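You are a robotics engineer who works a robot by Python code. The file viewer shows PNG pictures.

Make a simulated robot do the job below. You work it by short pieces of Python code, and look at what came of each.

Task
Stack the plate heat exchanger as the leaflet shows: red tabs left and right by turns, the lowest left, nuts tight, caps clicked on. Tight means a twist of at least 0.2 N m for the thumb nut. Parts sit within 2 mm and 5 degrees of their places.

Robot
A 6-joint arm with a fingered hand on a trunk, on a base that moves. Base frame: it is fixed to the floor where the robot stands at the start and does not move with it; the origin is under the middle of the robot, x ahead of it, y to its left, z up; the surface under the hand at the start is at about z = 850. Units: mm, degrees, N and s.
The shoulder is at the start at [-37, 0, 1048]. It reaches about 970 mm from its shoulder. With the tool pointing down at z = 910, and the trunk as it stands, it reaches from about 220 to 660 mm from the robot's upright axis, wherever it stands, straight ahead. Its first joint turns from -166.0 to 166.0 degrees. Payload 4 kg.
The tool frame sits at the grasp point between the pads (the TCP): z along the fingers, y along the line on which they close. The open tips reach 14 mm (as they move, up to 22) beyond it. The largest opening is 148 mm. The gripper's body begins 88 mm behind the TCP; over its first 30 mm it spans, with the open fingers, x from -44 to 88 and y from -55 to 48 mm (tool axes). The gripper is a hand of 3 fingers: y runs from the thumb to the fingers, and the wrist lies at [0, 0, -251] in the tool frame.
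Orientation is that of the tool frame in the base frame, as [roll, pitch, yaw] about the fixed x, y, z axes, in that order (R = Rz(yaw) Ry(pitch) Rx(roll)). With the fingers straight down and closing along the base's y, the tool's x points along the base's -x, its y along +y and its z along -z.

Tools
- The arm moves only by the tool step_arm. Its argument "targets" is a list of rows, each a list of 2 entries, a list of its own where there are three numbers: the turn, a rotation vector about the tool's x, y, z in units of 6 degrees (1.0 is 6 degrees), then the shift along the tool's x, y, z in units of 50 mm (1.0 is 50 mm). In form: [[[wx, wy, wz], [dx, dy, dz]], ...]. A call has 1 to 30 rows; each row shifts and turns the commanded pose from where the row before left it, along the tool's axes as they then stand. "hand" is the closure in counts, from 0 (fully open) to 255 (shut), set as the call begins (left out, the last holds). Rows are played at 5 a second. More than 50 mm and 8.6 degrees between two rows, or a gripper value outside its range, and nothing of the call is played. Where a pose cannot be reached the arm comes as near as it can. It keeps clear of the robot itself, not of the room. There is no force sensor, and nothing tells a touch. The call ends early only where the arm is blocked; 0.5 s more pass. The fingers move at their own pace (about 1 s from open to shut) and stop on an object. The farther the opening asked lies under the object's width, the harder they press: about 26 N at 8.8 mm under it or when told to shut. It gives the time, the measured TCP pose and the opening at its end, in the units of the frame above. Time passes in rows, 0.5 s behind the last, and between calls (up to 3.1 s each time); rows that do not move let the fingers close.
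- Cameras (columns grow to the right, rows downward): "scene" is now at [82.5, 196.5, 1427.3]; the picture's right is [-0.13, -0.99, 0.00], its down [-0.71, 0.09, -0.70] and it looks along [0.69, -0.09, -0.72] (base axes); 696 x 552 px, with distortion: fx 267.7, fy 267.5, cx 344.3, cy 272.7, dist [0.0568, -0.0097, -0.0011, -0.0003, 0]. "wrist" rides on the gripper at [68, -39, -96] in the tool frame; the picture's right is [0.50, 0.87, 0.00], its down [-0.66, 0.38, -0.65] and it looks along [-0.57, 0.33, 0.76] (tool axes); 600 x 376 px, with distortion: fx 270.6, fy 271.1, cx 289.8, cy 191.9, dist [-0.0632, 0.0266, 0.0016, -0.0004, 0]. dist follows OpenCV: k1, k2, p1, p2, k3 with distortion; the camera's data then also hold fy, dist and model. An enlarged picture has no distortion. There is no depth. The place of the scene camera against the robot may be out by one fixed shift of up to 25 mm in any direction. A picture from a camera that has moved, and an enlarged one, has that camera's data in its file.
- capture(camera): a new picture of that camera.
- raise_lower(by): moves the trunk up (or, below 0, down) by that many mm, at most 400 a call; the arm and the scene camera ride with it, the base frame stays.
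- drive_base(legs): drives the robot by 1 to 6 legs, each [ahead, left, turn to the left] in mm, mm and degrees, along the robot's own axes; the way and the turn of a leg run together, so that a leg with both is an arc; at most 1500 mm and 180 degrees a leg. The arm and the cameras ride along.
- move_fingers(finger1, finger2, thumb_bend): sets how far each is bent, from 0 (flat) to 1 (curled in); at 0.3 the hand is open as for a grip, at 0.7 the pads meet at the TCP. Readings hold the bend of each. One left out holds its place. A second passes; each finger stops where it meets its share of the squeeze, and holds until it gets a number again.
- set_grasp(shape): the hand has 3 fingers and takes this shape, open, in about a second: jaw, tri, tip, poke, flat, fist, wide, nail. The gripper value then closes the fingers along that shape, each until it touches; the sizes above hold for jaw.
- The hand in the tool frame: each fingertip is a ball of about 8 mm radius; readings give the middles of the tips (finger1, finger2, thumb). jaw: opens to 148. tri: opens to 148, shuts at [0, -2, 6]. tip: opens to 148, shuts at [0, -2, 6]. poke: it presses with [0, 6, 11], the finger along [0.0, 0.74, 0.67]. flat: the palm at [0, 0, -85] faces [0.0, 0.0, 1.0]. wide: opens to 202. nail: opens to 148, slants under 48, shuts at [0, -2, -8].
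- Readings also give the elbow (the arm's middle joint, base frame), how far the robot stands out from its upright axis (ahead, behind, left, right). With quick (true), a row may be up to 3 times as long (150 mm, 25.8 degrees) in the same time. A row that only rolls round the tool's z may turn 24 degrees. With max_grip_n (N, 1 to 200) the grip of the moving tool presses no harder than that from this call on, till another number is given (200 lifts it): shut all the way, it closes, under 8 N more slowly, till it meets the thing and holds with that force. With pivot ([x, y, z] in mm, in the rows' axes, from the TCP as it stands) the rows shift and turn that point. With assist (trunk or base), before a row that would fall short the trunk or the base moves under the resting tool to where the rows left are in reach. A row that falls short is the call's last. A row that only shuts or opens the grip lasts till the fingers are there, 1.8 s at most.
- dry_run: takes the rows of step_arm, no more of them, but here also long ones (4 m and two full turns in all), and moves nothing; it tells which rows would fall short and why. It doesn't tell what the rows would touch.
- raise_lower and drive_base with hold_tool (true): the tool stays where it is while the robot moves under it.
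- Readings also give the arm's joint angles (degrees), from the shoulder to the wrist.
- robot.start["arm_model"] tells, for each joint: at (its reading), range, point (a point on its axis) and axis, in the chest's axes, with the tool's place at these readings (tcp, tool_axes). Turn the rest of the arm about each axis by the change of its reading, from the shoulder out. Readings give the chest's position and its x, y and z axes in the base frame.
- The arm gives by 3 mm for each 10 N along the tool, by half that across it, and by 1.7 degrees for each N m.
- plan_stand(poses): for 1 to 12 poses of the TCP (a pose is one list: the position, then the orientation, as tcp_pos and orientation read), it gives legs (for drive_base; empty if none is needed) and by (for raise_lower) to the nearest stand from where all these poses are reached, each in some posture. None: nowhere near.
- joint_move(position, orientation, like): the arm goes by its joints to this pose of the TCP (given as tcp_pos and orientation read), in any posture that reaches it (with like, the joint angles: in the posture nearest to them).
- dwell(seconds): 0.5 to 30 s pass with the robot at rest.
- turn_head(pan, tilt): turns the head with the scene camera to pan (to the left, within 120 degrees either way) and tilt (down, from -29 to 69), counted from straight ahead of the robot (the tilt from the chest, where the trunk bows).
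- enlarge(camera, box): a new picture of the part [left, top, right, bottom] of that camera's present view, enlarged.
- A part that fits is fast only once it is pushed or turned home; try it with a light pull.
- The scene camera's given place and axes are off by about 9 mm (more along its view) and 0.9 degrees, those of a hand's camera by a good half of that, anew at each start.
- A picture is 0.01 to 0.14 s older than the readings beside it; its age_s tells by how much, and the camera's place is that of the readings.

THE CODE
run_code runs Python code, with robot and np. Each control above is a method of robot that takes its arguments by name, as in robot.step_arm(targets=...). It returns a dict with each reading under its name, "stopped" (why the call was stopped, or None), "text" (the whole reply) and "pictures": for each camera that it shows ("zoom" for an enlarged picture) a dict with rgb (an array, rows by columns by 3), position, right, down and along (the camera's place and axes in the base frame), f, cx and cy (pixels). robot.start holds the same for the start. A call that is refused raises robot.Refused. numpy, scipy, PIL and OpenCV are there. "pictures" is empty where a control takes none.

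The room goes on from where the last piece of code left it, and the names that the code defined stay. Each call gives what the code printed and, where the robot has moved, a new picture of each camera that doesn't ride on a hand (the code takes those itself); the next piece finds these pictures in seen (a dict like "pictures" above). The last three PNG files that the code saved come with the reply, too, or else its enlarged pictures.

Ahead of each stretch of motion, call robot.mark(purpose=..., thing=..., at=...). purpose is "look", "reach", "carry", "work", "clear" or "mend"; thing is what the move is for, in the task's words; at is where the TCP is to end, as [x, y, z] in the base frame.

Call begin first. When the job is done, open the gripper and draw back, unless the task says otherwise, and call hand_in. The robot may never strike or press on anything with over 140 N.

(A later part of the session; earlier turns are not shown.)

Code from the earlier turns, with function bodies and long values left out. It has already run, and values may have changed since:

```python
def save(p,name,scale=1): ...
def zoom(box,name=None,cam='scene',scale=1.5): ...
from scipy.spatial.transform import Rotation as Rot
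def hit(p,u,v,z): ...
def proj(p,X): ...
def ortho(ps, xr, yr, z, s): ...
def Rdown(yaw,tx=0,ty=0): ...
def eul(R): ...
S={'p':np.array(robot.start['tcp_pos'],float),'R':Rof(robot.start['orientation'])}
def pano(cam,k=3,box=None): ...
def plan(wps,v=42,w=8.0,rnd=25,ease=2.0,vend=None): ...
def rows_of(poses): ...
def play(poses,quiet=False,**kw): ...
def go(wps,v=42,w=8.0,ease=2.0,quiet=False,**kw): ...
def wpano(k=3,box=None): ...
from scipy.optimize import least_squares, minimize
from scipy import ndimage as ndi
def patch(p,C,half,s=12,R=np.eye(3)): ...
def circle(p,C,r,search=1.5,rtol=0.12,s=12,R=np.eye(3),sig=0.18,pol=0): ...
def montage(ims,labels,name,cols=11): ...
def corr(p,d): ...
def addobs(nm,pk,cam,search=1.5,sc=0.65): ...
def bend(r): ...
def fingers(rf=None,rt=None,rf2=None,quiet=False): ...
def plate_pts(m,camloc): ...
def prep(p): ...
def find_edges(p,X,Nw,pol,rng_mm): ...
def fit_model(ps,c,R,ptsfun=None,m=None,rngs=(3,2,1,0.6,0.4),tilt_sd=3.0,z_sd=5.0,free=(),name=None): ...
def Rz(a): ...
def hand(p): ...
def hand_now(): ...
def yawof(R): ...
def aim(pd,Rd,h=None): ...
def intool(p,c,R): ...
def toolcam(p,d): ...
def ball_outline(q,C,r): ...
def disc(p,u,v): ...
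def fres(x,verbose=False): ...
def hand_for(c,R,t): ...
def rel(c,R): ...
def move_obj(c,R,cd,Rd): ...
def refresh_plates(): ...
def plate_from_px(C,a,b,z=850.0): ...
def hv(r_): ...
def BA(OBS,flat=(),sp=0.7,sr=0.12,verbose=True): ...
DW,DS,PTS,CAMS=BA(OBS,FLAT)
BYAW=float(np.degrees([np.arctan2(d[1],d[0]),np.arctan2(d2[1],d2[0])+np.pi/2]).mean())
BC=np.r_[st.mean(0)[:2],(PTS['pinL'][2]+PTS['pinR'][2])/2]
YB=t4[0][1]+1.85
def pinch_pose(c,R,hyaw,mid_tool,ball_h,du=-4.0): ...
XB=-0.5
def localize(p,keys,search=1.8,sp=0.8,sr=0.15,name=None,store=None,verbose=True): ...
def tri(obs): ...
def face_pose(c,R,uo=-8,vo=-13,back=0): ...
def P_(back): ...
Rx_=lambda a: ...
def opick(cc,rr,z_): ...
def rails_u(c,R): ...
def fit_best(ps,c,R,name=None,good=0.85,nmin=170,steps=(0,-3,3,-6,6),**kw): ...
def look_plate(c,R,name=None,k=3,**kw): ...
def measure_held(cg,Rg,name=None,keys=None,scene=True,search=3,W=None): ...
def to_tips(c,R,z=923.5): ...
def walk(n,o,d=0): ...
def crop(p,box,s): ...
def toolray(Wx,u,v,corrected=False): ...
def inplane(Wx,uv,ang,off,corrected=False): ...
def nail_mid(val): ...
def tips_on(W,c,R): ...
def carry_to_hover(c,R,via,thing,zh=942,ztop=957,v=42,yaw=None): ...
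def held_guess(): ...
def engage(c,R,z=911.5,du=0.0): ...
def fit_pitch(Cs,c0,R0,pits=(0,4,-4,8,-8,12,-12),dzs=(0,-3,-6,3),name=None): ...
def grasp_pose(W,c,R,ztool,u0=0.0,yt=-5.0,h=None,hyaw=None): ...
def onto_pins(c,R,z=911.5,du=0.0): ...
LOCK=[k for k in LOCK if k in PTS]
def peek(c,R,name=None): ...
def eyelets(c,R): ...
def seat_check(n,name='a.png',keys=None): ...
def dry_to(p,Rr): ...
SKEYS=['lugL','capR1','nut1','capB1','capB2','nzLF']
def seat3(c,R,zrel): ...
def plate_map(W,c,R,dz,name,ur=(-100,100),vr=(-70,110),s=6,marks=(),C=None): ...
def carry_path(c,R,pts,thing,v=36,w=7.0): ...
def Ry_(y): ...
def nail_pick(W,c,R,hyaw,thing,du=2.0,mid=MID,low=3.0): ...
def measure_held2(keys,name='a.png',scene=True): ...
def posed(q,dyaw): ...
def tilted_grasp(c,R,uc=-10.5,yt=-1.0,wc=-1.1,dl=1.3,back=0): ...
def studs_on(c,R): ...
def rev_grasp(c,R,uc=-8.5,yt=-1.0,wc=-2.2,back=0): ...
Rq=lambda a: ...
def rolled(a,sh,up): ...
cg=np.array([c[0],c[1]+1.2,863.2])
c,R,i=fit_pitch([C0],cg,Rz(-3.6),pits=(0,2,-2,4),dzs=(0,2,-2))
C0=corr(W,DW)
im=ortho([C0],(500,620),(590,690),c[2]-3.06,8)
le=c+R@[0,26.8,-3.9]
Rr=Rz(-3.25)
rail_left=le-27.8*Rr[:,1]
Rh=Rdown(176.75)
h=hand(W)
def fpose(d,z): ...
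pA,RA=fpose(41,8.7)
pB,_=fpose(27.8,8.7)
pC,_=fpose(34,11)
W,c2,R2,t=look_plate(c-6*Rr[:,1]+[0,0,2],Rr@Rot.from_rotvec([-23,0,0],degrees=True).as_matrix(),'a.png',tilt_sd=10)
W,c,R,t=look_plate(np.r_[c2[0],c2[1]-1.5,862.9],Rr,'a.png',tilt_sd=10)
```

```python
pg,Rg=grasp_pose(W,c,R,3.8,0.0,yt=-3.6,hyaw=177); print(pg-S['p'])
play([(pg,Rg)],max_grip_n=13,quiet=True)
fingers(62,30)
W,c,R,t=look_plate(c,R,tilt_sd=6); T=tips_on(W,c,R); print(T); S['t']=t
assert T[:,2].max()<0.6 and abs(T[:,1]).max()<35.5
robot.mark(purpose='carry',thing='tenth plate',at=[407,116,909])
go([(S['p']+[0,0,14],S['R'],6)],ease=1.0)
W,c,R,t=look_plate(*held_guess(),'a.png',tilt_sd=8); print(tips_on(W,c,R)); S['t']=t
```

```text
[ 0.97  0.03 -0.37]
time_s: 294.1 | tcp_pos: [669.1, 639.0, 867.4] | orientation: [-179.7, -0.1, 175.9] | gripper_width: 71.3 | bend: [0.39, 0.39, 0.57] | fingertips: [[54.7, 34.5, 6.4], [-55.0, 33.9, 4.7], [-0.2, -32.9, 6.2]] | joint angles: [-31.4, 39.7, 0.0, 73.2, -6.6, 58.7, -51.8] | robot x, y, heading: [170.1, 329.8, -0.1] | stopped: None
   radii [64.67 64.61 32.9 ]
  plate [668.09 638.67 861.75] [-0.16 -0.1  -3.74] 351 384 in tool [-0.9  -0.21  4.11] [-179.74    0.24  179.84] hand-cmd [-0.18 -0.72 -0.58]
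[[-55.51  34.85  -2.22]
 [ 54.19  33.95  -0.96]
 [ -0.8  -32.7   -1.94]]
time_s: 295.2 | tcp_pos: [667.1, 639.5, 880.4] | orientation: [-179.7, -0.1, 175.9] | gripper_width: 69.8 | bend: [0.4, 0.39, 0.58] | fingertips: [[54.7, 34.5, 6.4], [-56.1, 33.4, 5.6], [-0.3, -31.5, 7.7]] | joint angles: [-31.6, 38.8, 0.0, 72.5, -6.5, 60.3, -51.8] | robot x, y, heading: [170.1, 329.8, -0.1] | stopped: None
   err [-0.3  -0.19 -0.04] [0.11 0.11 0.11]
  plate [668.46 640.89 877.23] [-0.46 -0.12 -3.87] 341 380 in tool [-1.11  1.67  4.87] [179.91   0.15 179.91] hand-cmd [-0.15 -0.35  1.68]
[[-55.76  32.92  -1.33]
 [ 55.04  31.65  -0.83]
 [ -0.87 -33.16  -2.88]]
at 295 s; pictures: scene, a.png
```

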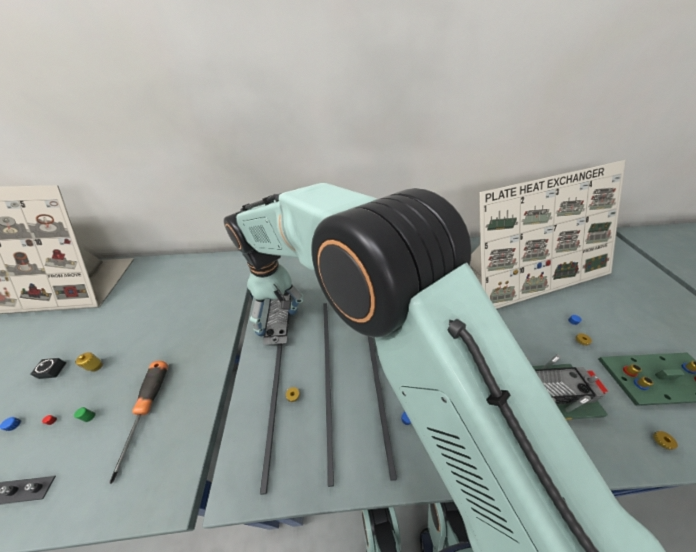

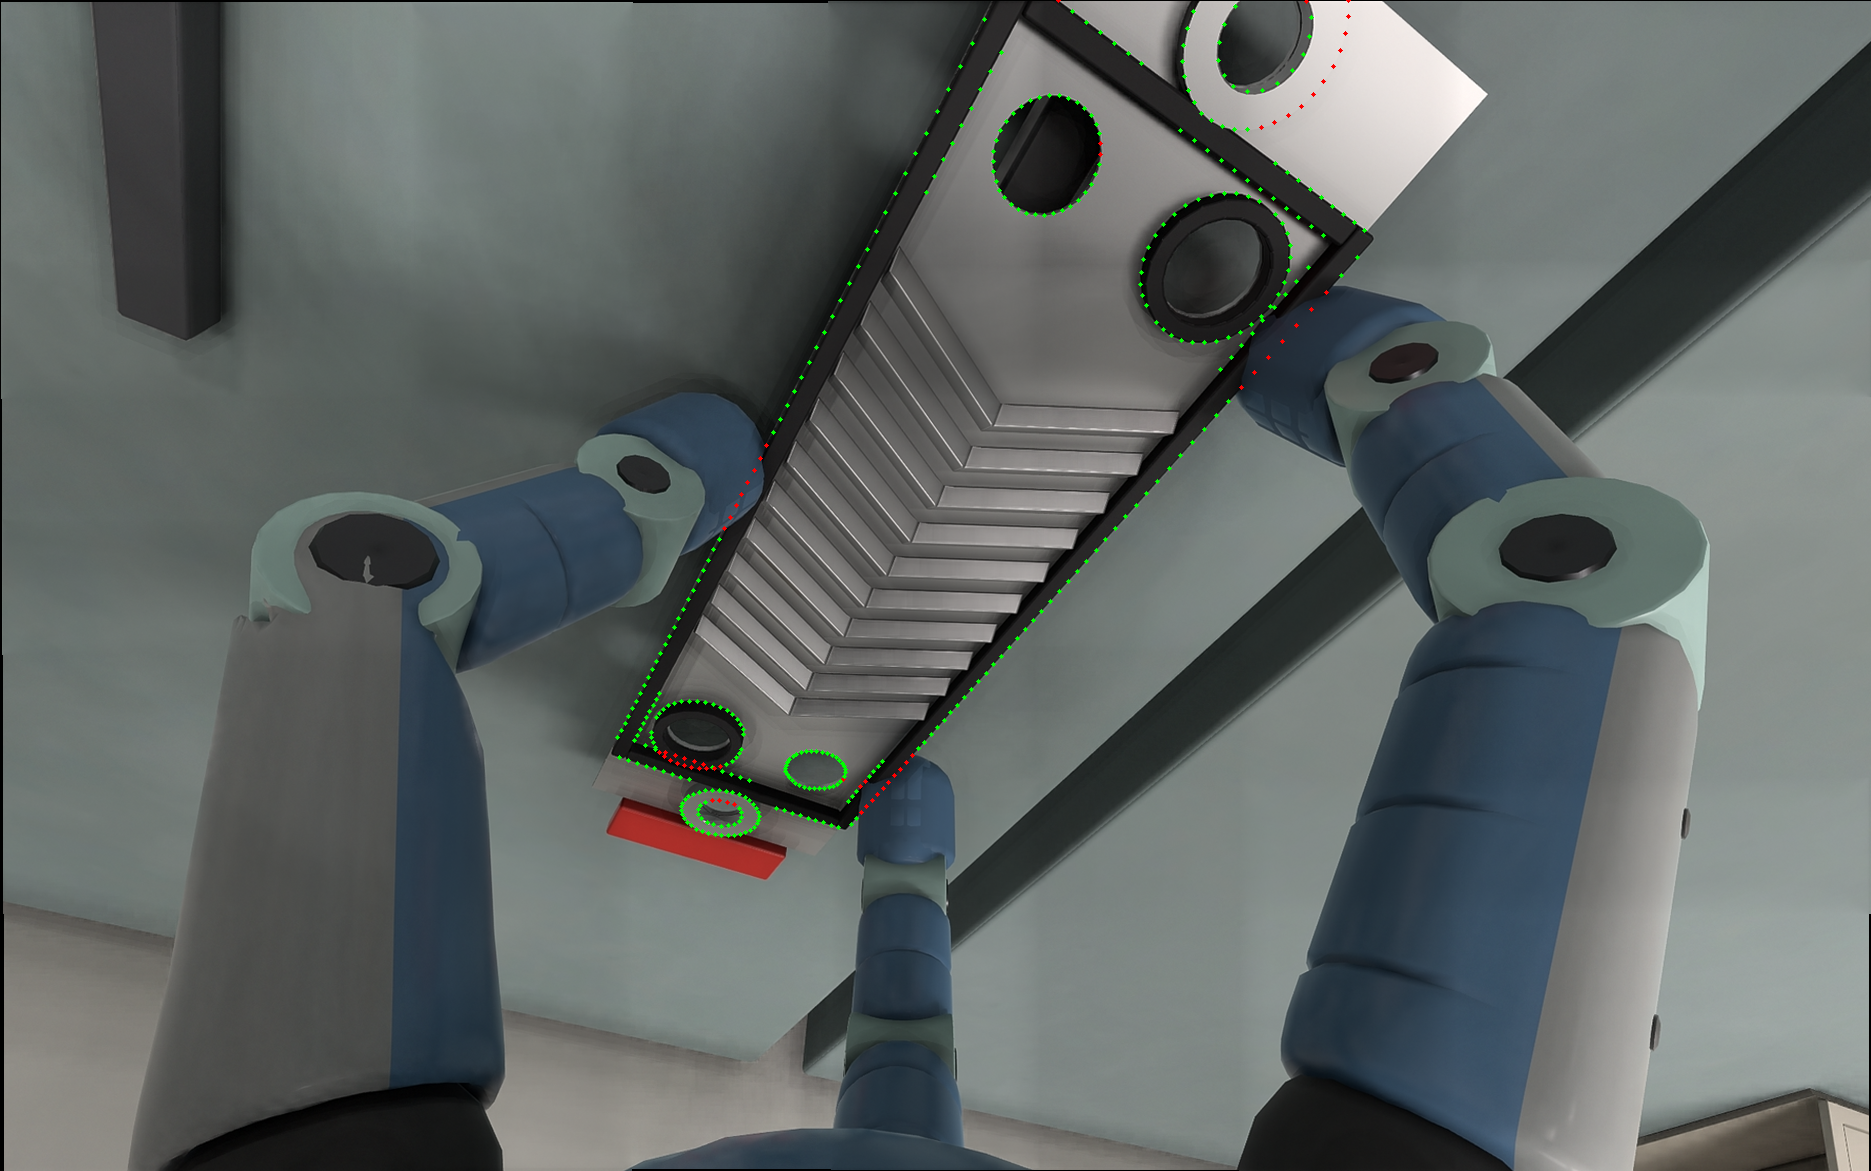

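```python
pts=[(c+[-8,-12,22],yawof(R),20),((560,430,945),-48,None),((425,170,962),BYAW-180,None),(np.r_[BC[:2],942],BYAW-180,18)]
carry_path(c,R,pts,'tenth plate',v=36)
c,R=measure_held(*held_guess(),name='a.png',keys=LOCK); print(S['ok']); eyelets(c,R)
```

```text
22 rows
time_s: 300.1 | tcp_pos: [405.9, 115.4, 945.3] | orientation: [179.6, -0.1, 86.6] | gripper_width: 69.5 | bend: [0.4, 0.39, 0.58] | fingertips: [[53.5, 32.6, 6.3], [-56.1, 33.4, 5.6], [-0.3, -31.5, 7.7]] | joint angles: [41.3, -2.1, 0.0, 129.6, 10.2, 44.9, -44.9] | robot x, y, heading: [170.1, 329.8, -0.1] | stopped: None
   err [-0.4  -2.07  0.11] [-0.13 -0.01  0.02]
  loc [ 1.38  0.52  0.1   0.13 -0.02  0.2 ] {'stNL': 0.4, 'stFL': 0.1, 'stFR': 0.4, 'capR1': 0.3, 'nzLF': 0.2, 'nzLN': 0.4, 'nzRF': 4.6, 'nzRN': 4.7, 'capB1': 0.3}
  wrist: along -0.57 across -1.15 over pins 23.94 angles [   0.54    0.17 -179.93] 362 373 in tool [-1.52  1.62  5.04] [-179.96    0.06  179.83]
  scene: along -0.19 across -1.19 over pins 23.95 angles [   0.55    0.08 -179.99] 253 280
True
    pinL eyelet-pin [-0.74 -1.15 24.09]
    pinR eyelet-pin [-0.69 -1.42 23.8 ]
at 300 s; pictures: scene, a.png
```

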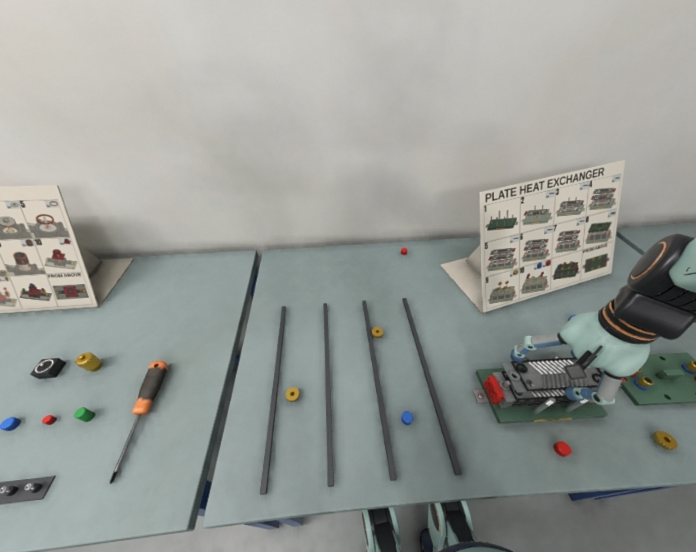

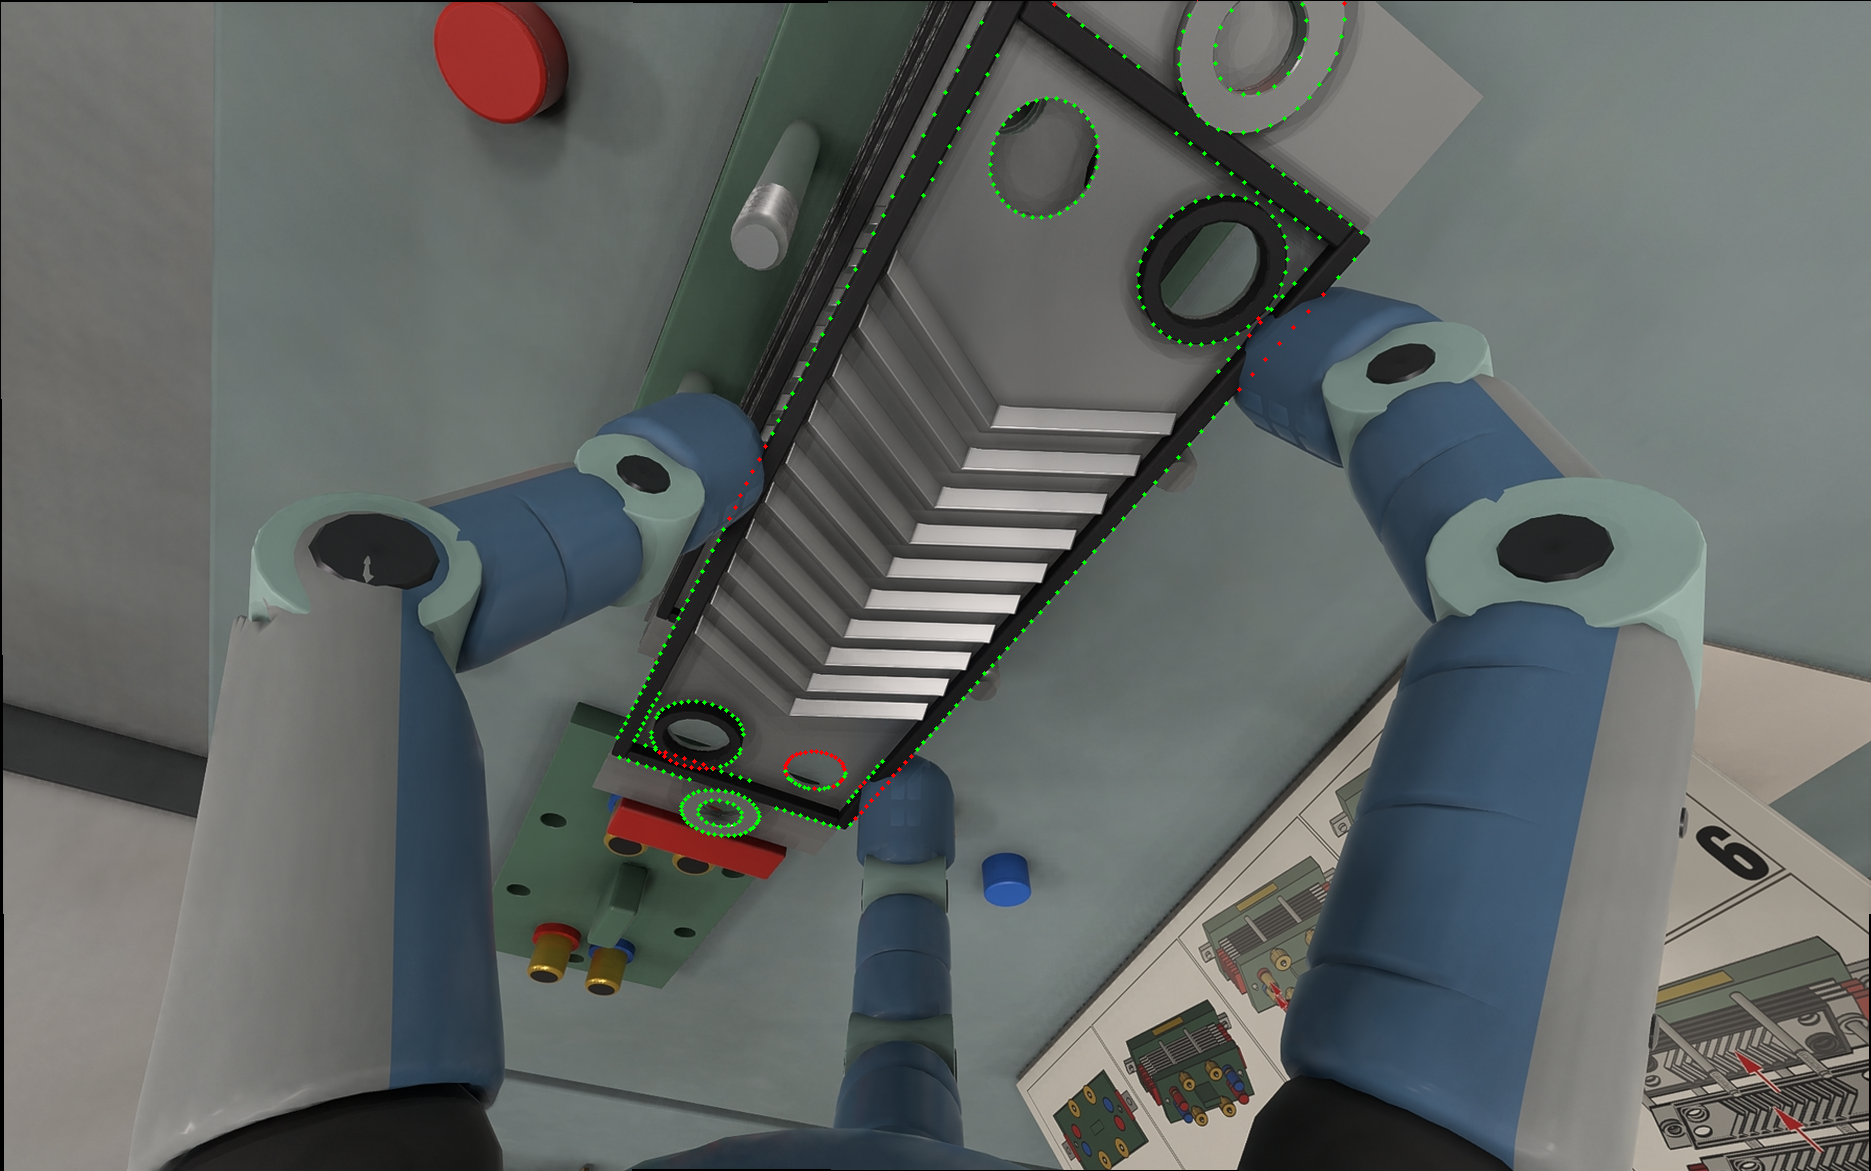

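```python
ok,t2=seat3(c,R,904.8)
assert ok
robot.mark(purpose='clear',thing='tenth plate',at=[407,116,965])
ty=t2[0][1]; fingers(2*(ty+37.8),39.8-ty)
print(seat_check(10,'a.png'))
```

```text
time_s: 301.6 | tcp_pos: [404.4, 116.9, 917.0] | orientation: [-180.0, -0.1, 86.7] | gripper_width: 69.5 | bend: [0.4, 0.39, 0.58] | fingertips: [[53.5, 32.6, 6.3], [-56.1, 33.4, 5.6], [-0.3, -31.5, 7.7]] | joint angles: [40.4, 1.4, 0.0, 131.5, 10.5, 39.8, -45.0] | robot x, y, heading: [170.1, 329.8, -0.1] | stopped: None
   err [-0.83 -1.22  1.47] [-0.27  0.16 -0.15]
  peek: along -0.38 across 1.26 over pins -5.66 angles [  -0.01    0.03 -179.9 ] top z 911.6 358 in tool [-1.52  1.66  5.08] [-179.99    0.07  179.83]
engaged True
time_s: 302.6 | tcp_pos: [405.2, 117.5, 910.0] | orientation: [-180.0, -0.1, 86.7] | gripper_width: 69.5 | bend: [0.4, 0.39, 0.58] | fingertips: [[53.5, 32.6, 6.3], [-56.1, 33.4, 5.6], [-0.3, -31.5, 7.7]] | joint angles: [40.2, 2.1, 0.0, 131.9, 10.8, 38.7, -45.1] | robot x, y, heading: [170.1, 329.8, -0.1] | stopped: None
   err [-0.03 -0.62  1.17] [-0.27  0.16 -0.15]
  peek: along 0.31 across -0.34 over pins -12.50 angles [   0.05    0.04 -179.87] top z 904.7 358 in tool [-1.52  1.65  5.07] [-179.99    0.06  179.82]
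time_s: 303.8 | tcp_pos: [405.2, 117.4, 910.3] | orientation: [-180.0, -0.1, 86.7] | gripper_width: 83.4 | bend: [0.35, 0.34, 0.54] | fingertips: [[62.6, 37.9, 7.3], [-64.1, 38.3, 6.8], [0.3, -38.7, 5.4]] | joint angles: [40.2, 2.1, 0.0, 131.9, 10.7, 38.7, -45.1] | robot x, y, heading: [170.1, 329.8, -0.1] | stopped: None
   radii [73.18 74.67 38.7 ]
  loc [-0.03  0.37  0.06  0.1  -0.03  0.02] {'stNL': 0.1, 'stFL': 0.2, 'stFR': 0.2, 'capR1': 0.1, 'nzLF': 0.3, 'nzLN': 0.4, 'nzRF': 5.1, 'nzRN': 5.1, 'capB1': 0.2}
  seat 10 along 0.11 across 0.67 over pins -13.83 angles [ 0.05  0.04 -0.03] top 903.4 want 903.0 385 399
True
at 304 s; pictures: scene, a.png
```

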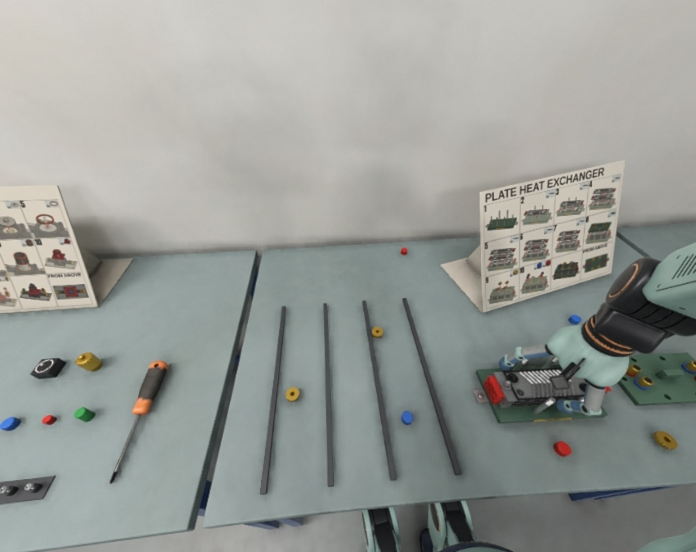

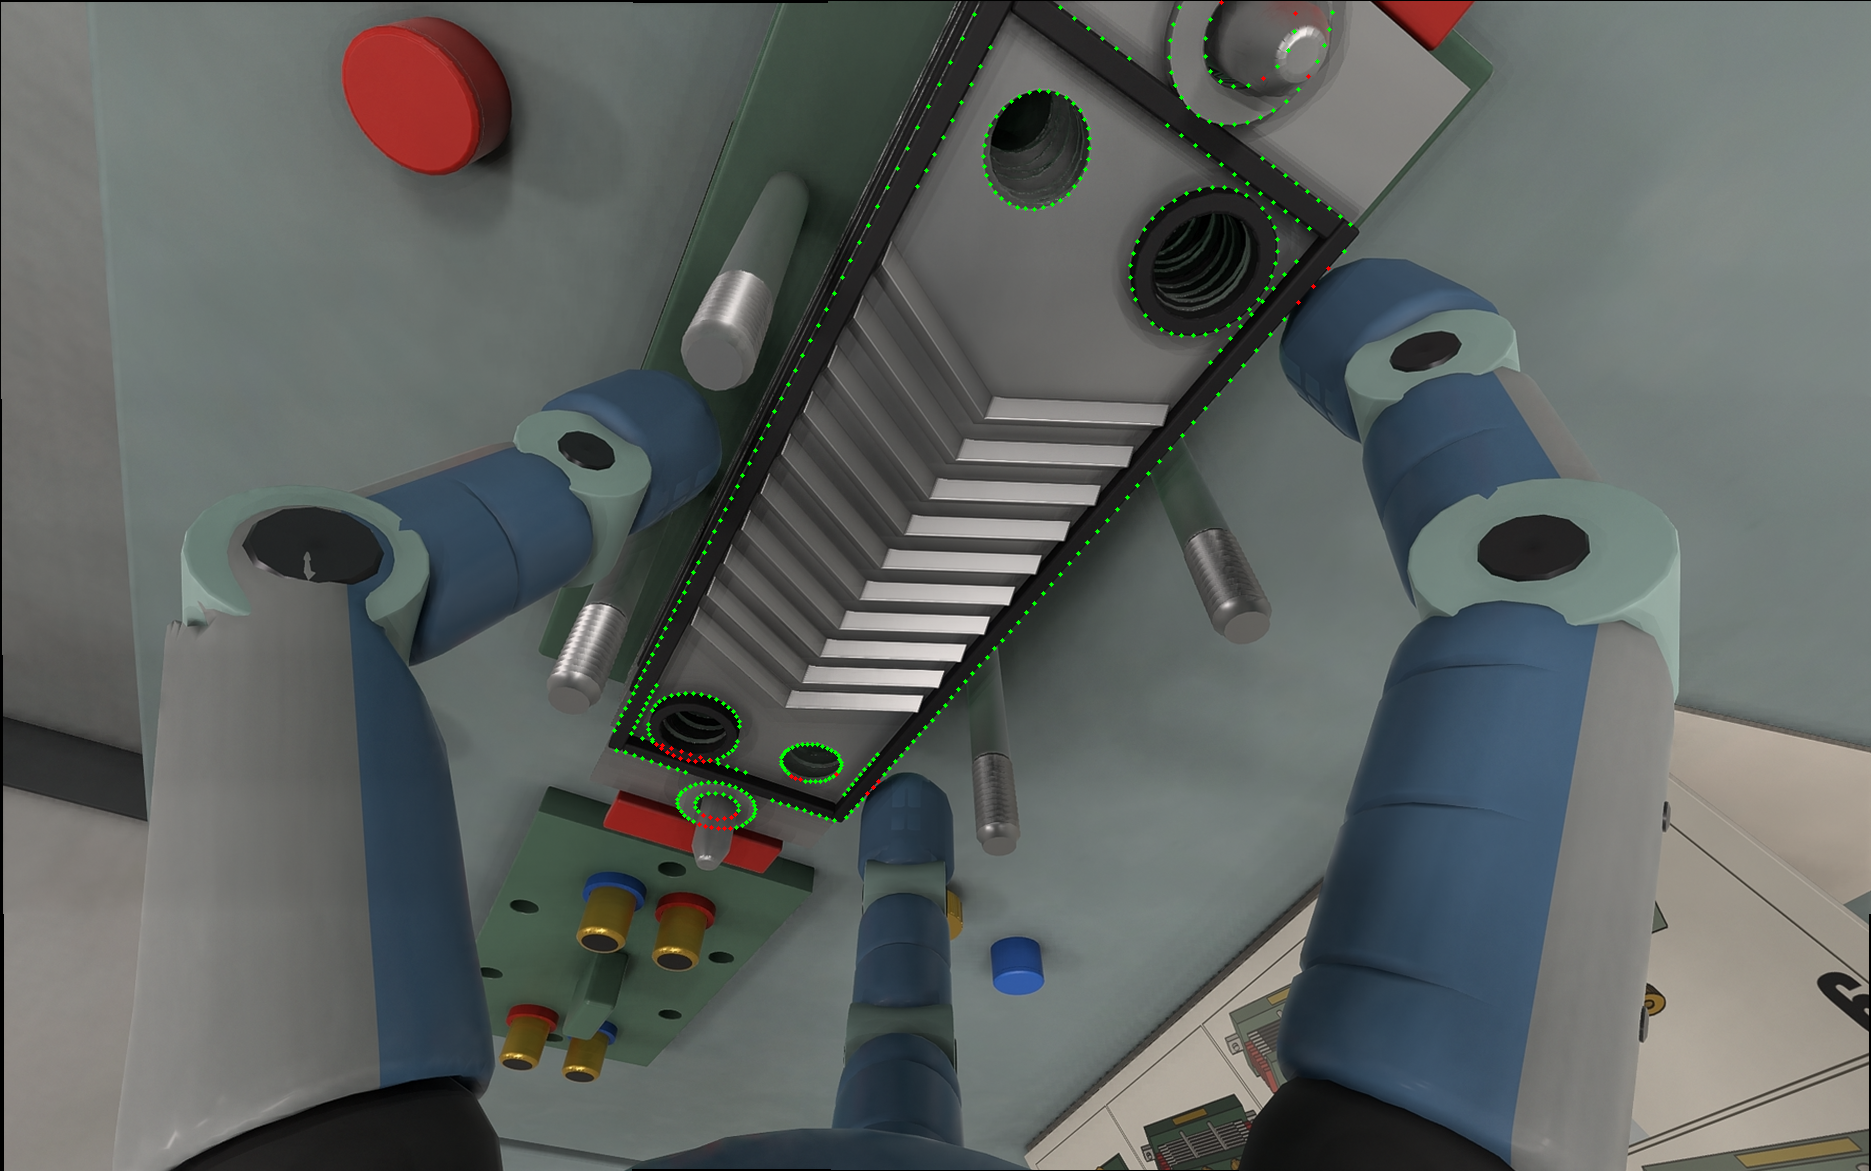

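```python
SL=pano('scene',6,[470,150,640,315]); save(SL,'a.png',1.6)
Sq=pano('scene',6,[460,320,696,470]); Cs=localize(corr(Sq,DS),SKEYS,search=3.5,sp=2,sr=0.2); save(Sq,'b.png',1.2)
z=zoom([140,240,290,360],cam='wrist'); save(z,'c.png',2)
```

```text
loc [-0.53 -1.47 -0.91 -0.08 -0.    0.06] {'lugL': 0.5, 'capR1': 0.5, 'nut1': 13.1, 'nzLF': 0.3}
at 304 s; pictures: a.png, b.png, c.png
```

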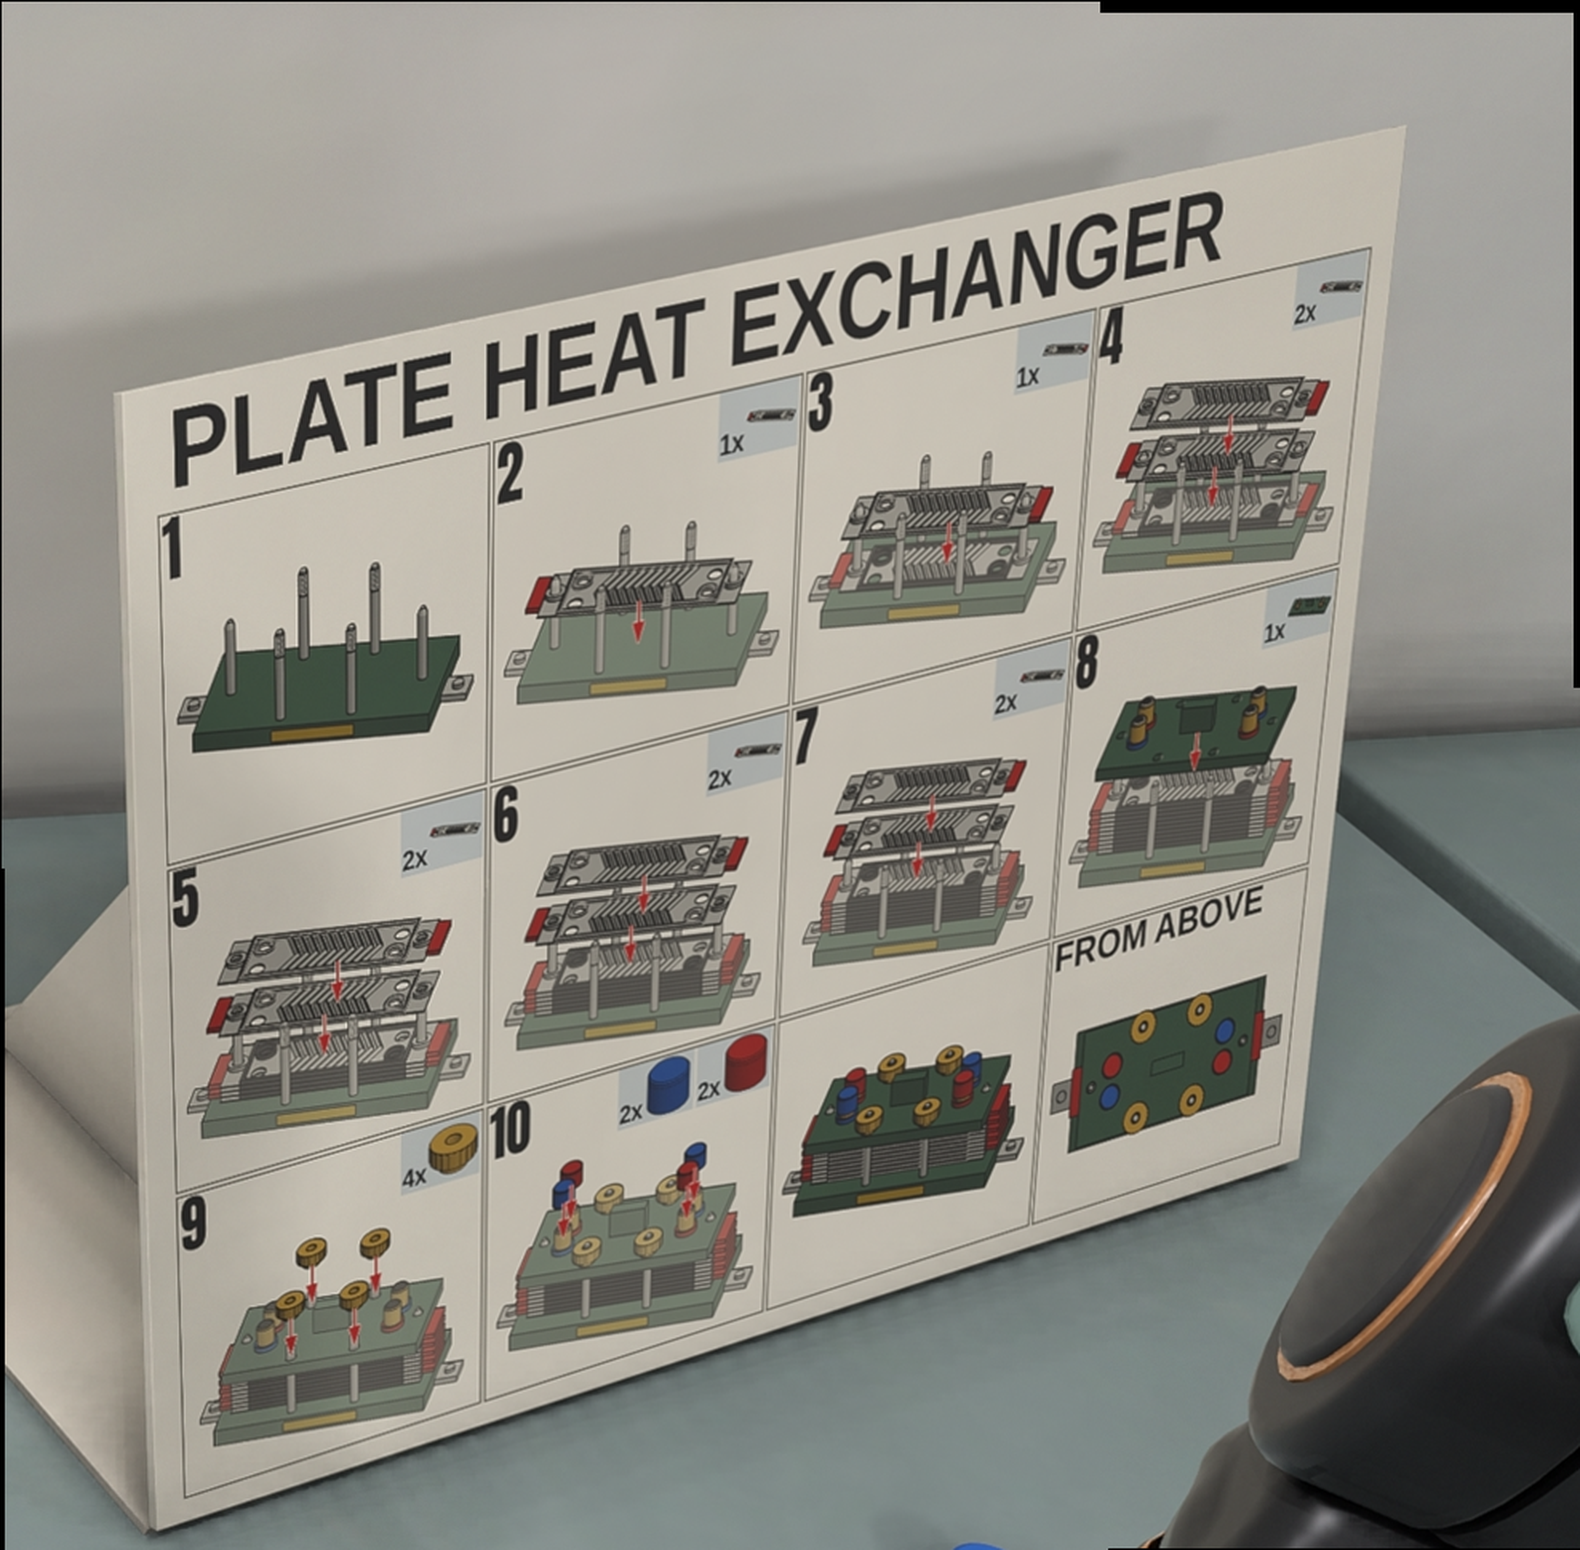

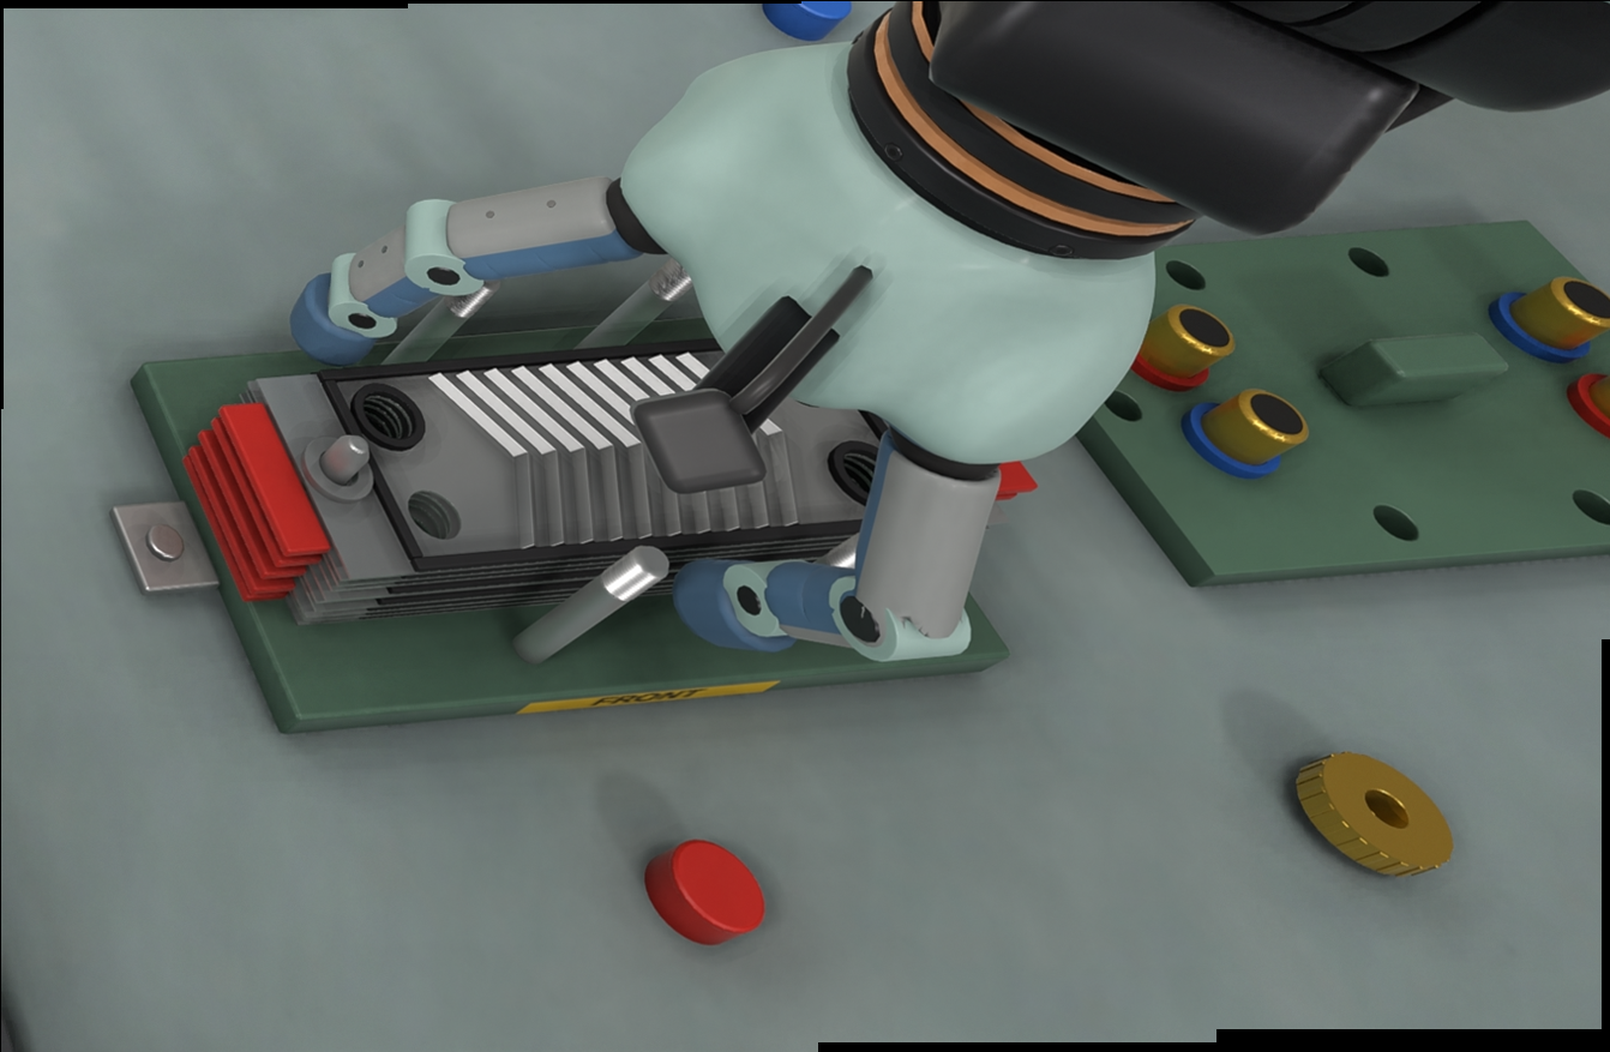

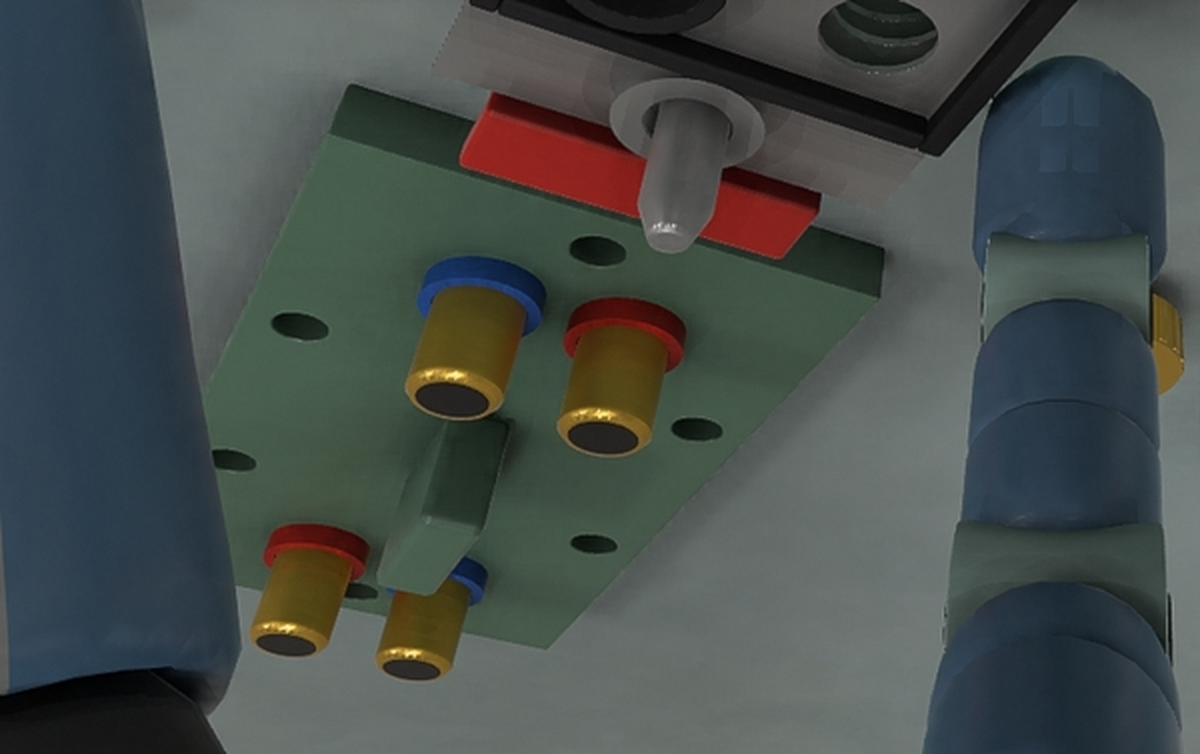

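```python
Wq=wpano(3); Cw=localize(corr(Wq,DW),['stNL','stFL','stFR','stNR','capR1','nzLF','nzLN','capB1'],search=3,sp=1.5,sr=0.2)
N=np.array([PTS[k] for k in['nzLF','nzLN','nzRF','nzRN']]); cc=N.mean(0); d=(N[0]+N[1]-N[2]-N[3]); ycov=np.degrees(np.arctan2(d[1],d[0])); print(cc,ycov,(N-cc)@Rz(ycov))
Rc_=Rz(ycov)
HO={'hFL':(29.9,-37.9),'hNL':(29.9,37.9),'hFR':(-29.9,-37.9),'hNR':(-29.9,37.9),'hL':(80.7,0),'hR':(-80.7,0)}
ims=[];lb=[]
Sc=pano('scene',6,[590,330,696,440]); Cc=corr(Sc,DS); Cc.update({k:Cs[k] for k in('position','right','down','along')})
for k,(a,b) in HO.items():
    X=np.r_[cc[:2],860]+Rc_@[a,b,0]; obs=[]
    for nm,p in(('w',Cw),('s',Cc)):
        u,v=proj(p,X); hh,ww=p['rgb'].shape[:2]
        if 15<u<ww-15 and 15<v<hh-15:
            uv,Y,rr,vis,sc=circle(p,X,4.6,search=3,rtol=0.15,pol=1); ims.append(vis); lb.append(k+nm); obs.append((p,uv)); print(k,nm,((Y-cc)@Rc_).round(2),round(rr,2),round(sc,2))
    if len(obs)==2: X,e=tri(obs); print('   tri',((X-np.r_[cc[:2],850])@Rc_).round(2),np.round(e,1))
montage(ims,lb,'a.png'); save(Sc,'b.png',1.6)
zz=zoom([165,270,245,340],cam='wrist'); Z=corr(zz,DW); Z.update({k:Cw[k] for k in('position','right','down','along')}); save(zz,'c.png',2)
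```

```text
loc [-0.04  0.38  0.04  0.1  -0.03  0.01] {'stNL': 0.1, 'stFL': 0.2, 'stFR': 0.2, 'stNR': 0.4, 'capR1': 0.1, 'nzLF': 0.4, 'nzLN': 0.3, 'capB1': 0.1}
[ 404.89 -149.94  879.43] 85.24264560560823 [[ 59.96 -12.98   0.  ]
 [ 59.96  12.98  -0.  ]
 [-59.96 -12.99   0.  ]
 [-59.96  12.99  -0.  ]]
hFL w [ 32.08 -38.03 -19.43] 4.79 1.02
hFL s [ 31.21 -38.15 -19.43] 4.87 1.07
   tri [ 30.16 -38.61   9.05] [0.1 0.1]
hNL w [ 30.84  37.54 -19.43] 4.81 1.05
hNL s [ 29.81  37.78 -19.43] 4.88 1.1
   tri [28.53 37.39  8.85] [0.1 0.1]
hFR w [-27.68 -39.09 -19.43] 4.79 0.96
hFR s [-28.72 -39.21 -19.43] 4.84 1.06
   tri [-29.79 -39.64   9.12] [0.1 0.1]
hNR w [-28.53  35.94 -19.43] 4.32 0.84
hL w [ 82.12   0.63 -19.43] 4.62 1.08
hL s [ 81.41   0.83 -19.43] 4.55 0.92
   tri [80.16  0.27  8.8 ] [0.3 0.3]
hR w [-78.59  -3.2  -19.43] 3.65 0.67
at 304 s; pictures: a.png, b.png, c.png
```

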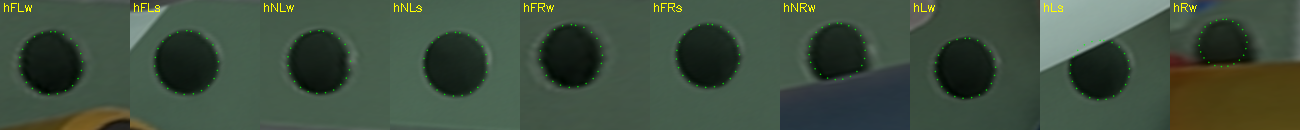

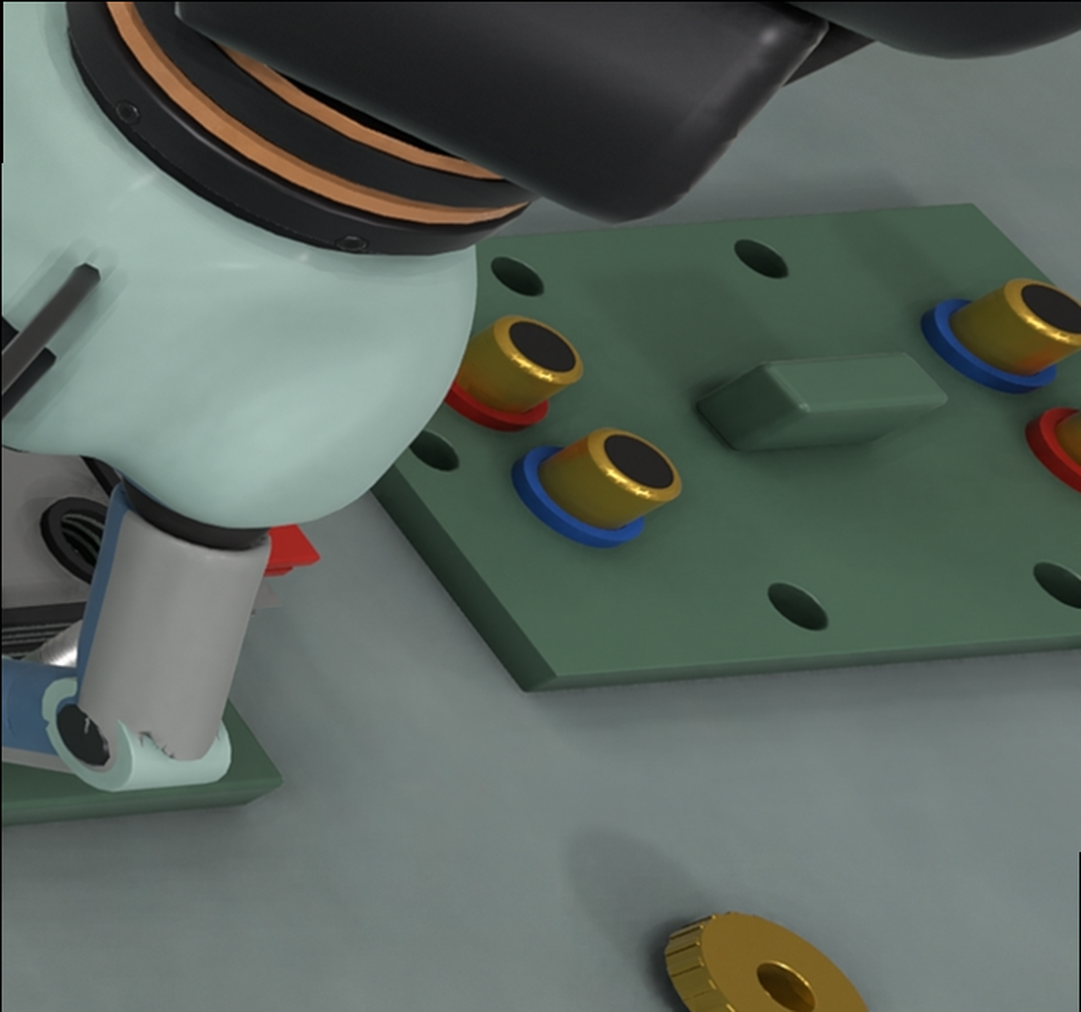

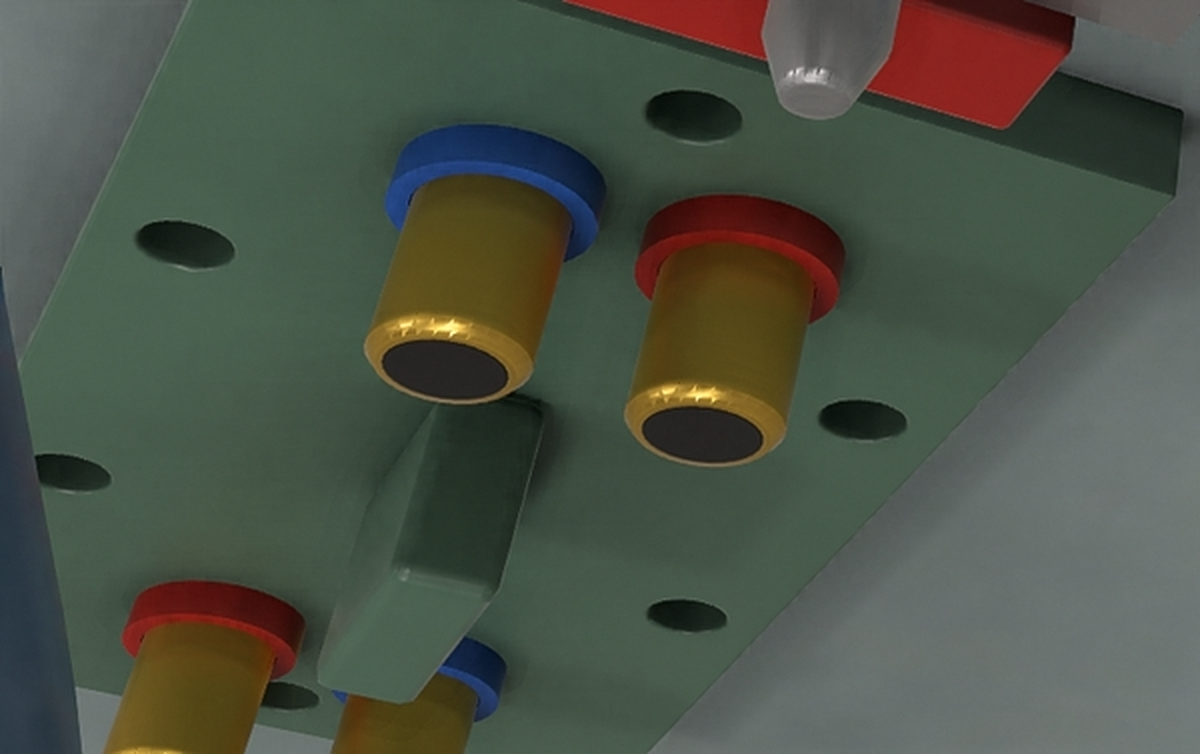

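```python
ccov=np.r_[cc[:2],859]+Rc_@[-0.5,-1.1,0]; Rcov=Rz(ycov+1.1)
for s_,w_ in[((803,408),(402,573)),((768,362),(495,597)),((908,354),(413,702)),((946,398),(318,683))]:
    X,e=tri([(Cc,np.array(s_)/1.6),(Z,np.array(w_)/2)]); print(((X-ccov)@Rcov).round(1),np.round(e,1))
print((hit(Cc,556/1.6,677/1.6,859)-ccov)@Rcov,(hit(Cc,973/1.6,204/1.6,859)-ccov)@Rcov)
COV={k:(np.array([a,b,0.]),4.8 if b else 4.6) for k,(a,b) in HO.items()}
COV.update({k:(np.array([a,b,20.43]),5.85) for k,(a,b) in dict(nLF=(59.9,-13),nLN=(59.9,13),nRF=(-59.9,-13),nRN=(-59.9,13)).items()})
def fit_cover(ps,c,R,search=2.5,name=None,tilt_sd=3,z_sd=3,skip=(),verbose=True):
    c0,R0=np.array(c,float),R.copy(); x=np.zeros(6)
    pose=lambda x:(c0+x[:3],Rot.from_rotvec(x[3:],degrees=True).as_matrix()@R0)
    for it,sr in enumerate((search,1.0)):
        c,R=pose(x); D=[];ims=[];lb=[]
        for j,p in enumerate(ps):
            prep(p); hh,ww=p['rgb'].shape[:2]
            for k,(L,r) in COV.items():
                X=c+R@L; u,v=proj(p,X)
                if k in skip or not(15<u<ww-15 and 15<v<hh-15) or p['mask'][int(v),int(u)]: continue
                uv,Y,rr,vis,sc=circle(p,X,r,search=sr,rtol=0.0,R=R,pol=1)
                ims.append(vis); lb.append(f'{k}{j} {sc:.1f}')
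                if sc>0.7: D.append((p,L,uv,k+str(j)))
        def res(x):
            c,R=pose(x); return np.array([proj(p,c+R@L)-uv for p,L,uv,k in D])
        def rob(x):
            r=res(x); n=np.linalg.norm(r,axis=1,keepdims=True)+1e-9; s=4.0 if it==0 else 1.5
            return np.r_[(r/n*s*np.sqrt(np.log1p((n/s)**2))/0.6).ravel(),x[3:5]/tilt_sd,x[2]/z_sd]
        x=least_squares(rob,x).x
    e=np.linalg.norm(res(x),axis=1); c,R=pose(x)
    if verbose: print('  cover',c,eul(R),{d[3]:round(float(a),1) for d,a in zip(D,e)})
    if name: montage(ims,lb,name,cols=10)
    return c,R,int((e<1.5).sum())
ccov,Rcov,n=fit_cover([Cw,Cc],ccov,Rcov,name='a.png',tilt_sd=0.3)
```

```text
[16.3  4.6 21.3] [0.7 1. ]
[14.4 -5.9 20.9] [0.6 0.8]
[-17.9  -5.7  20.7] [1.6 2. ]
[-15.8   5.   21.7] [0.4 0.5]
[92.25 47.89  0.  ] [-91.92 -47.29   0.  ]
  cover [ 406.02 -150.64  858.89] [-0.01  0.11 86.25] {'hFL0': 0.5, 'hNL0': 0.5, 'hFR0': 0.4, 'hNR0': 0.2, 'hL0': 0.3, 'nLF0': 0.2, 'nLN0': 0.2, 'nRF0': 0.4, 'nRN0': 0.4, 'hFL1': 0.4, 'hNL1': 0.7, 'hFR1': 0.3, 'hL1': 0.3, 'nLF1': 0.3, 'nLN1': 0.1, 'nRF1': 0.2}
at 304 s; pictures: a.png
```

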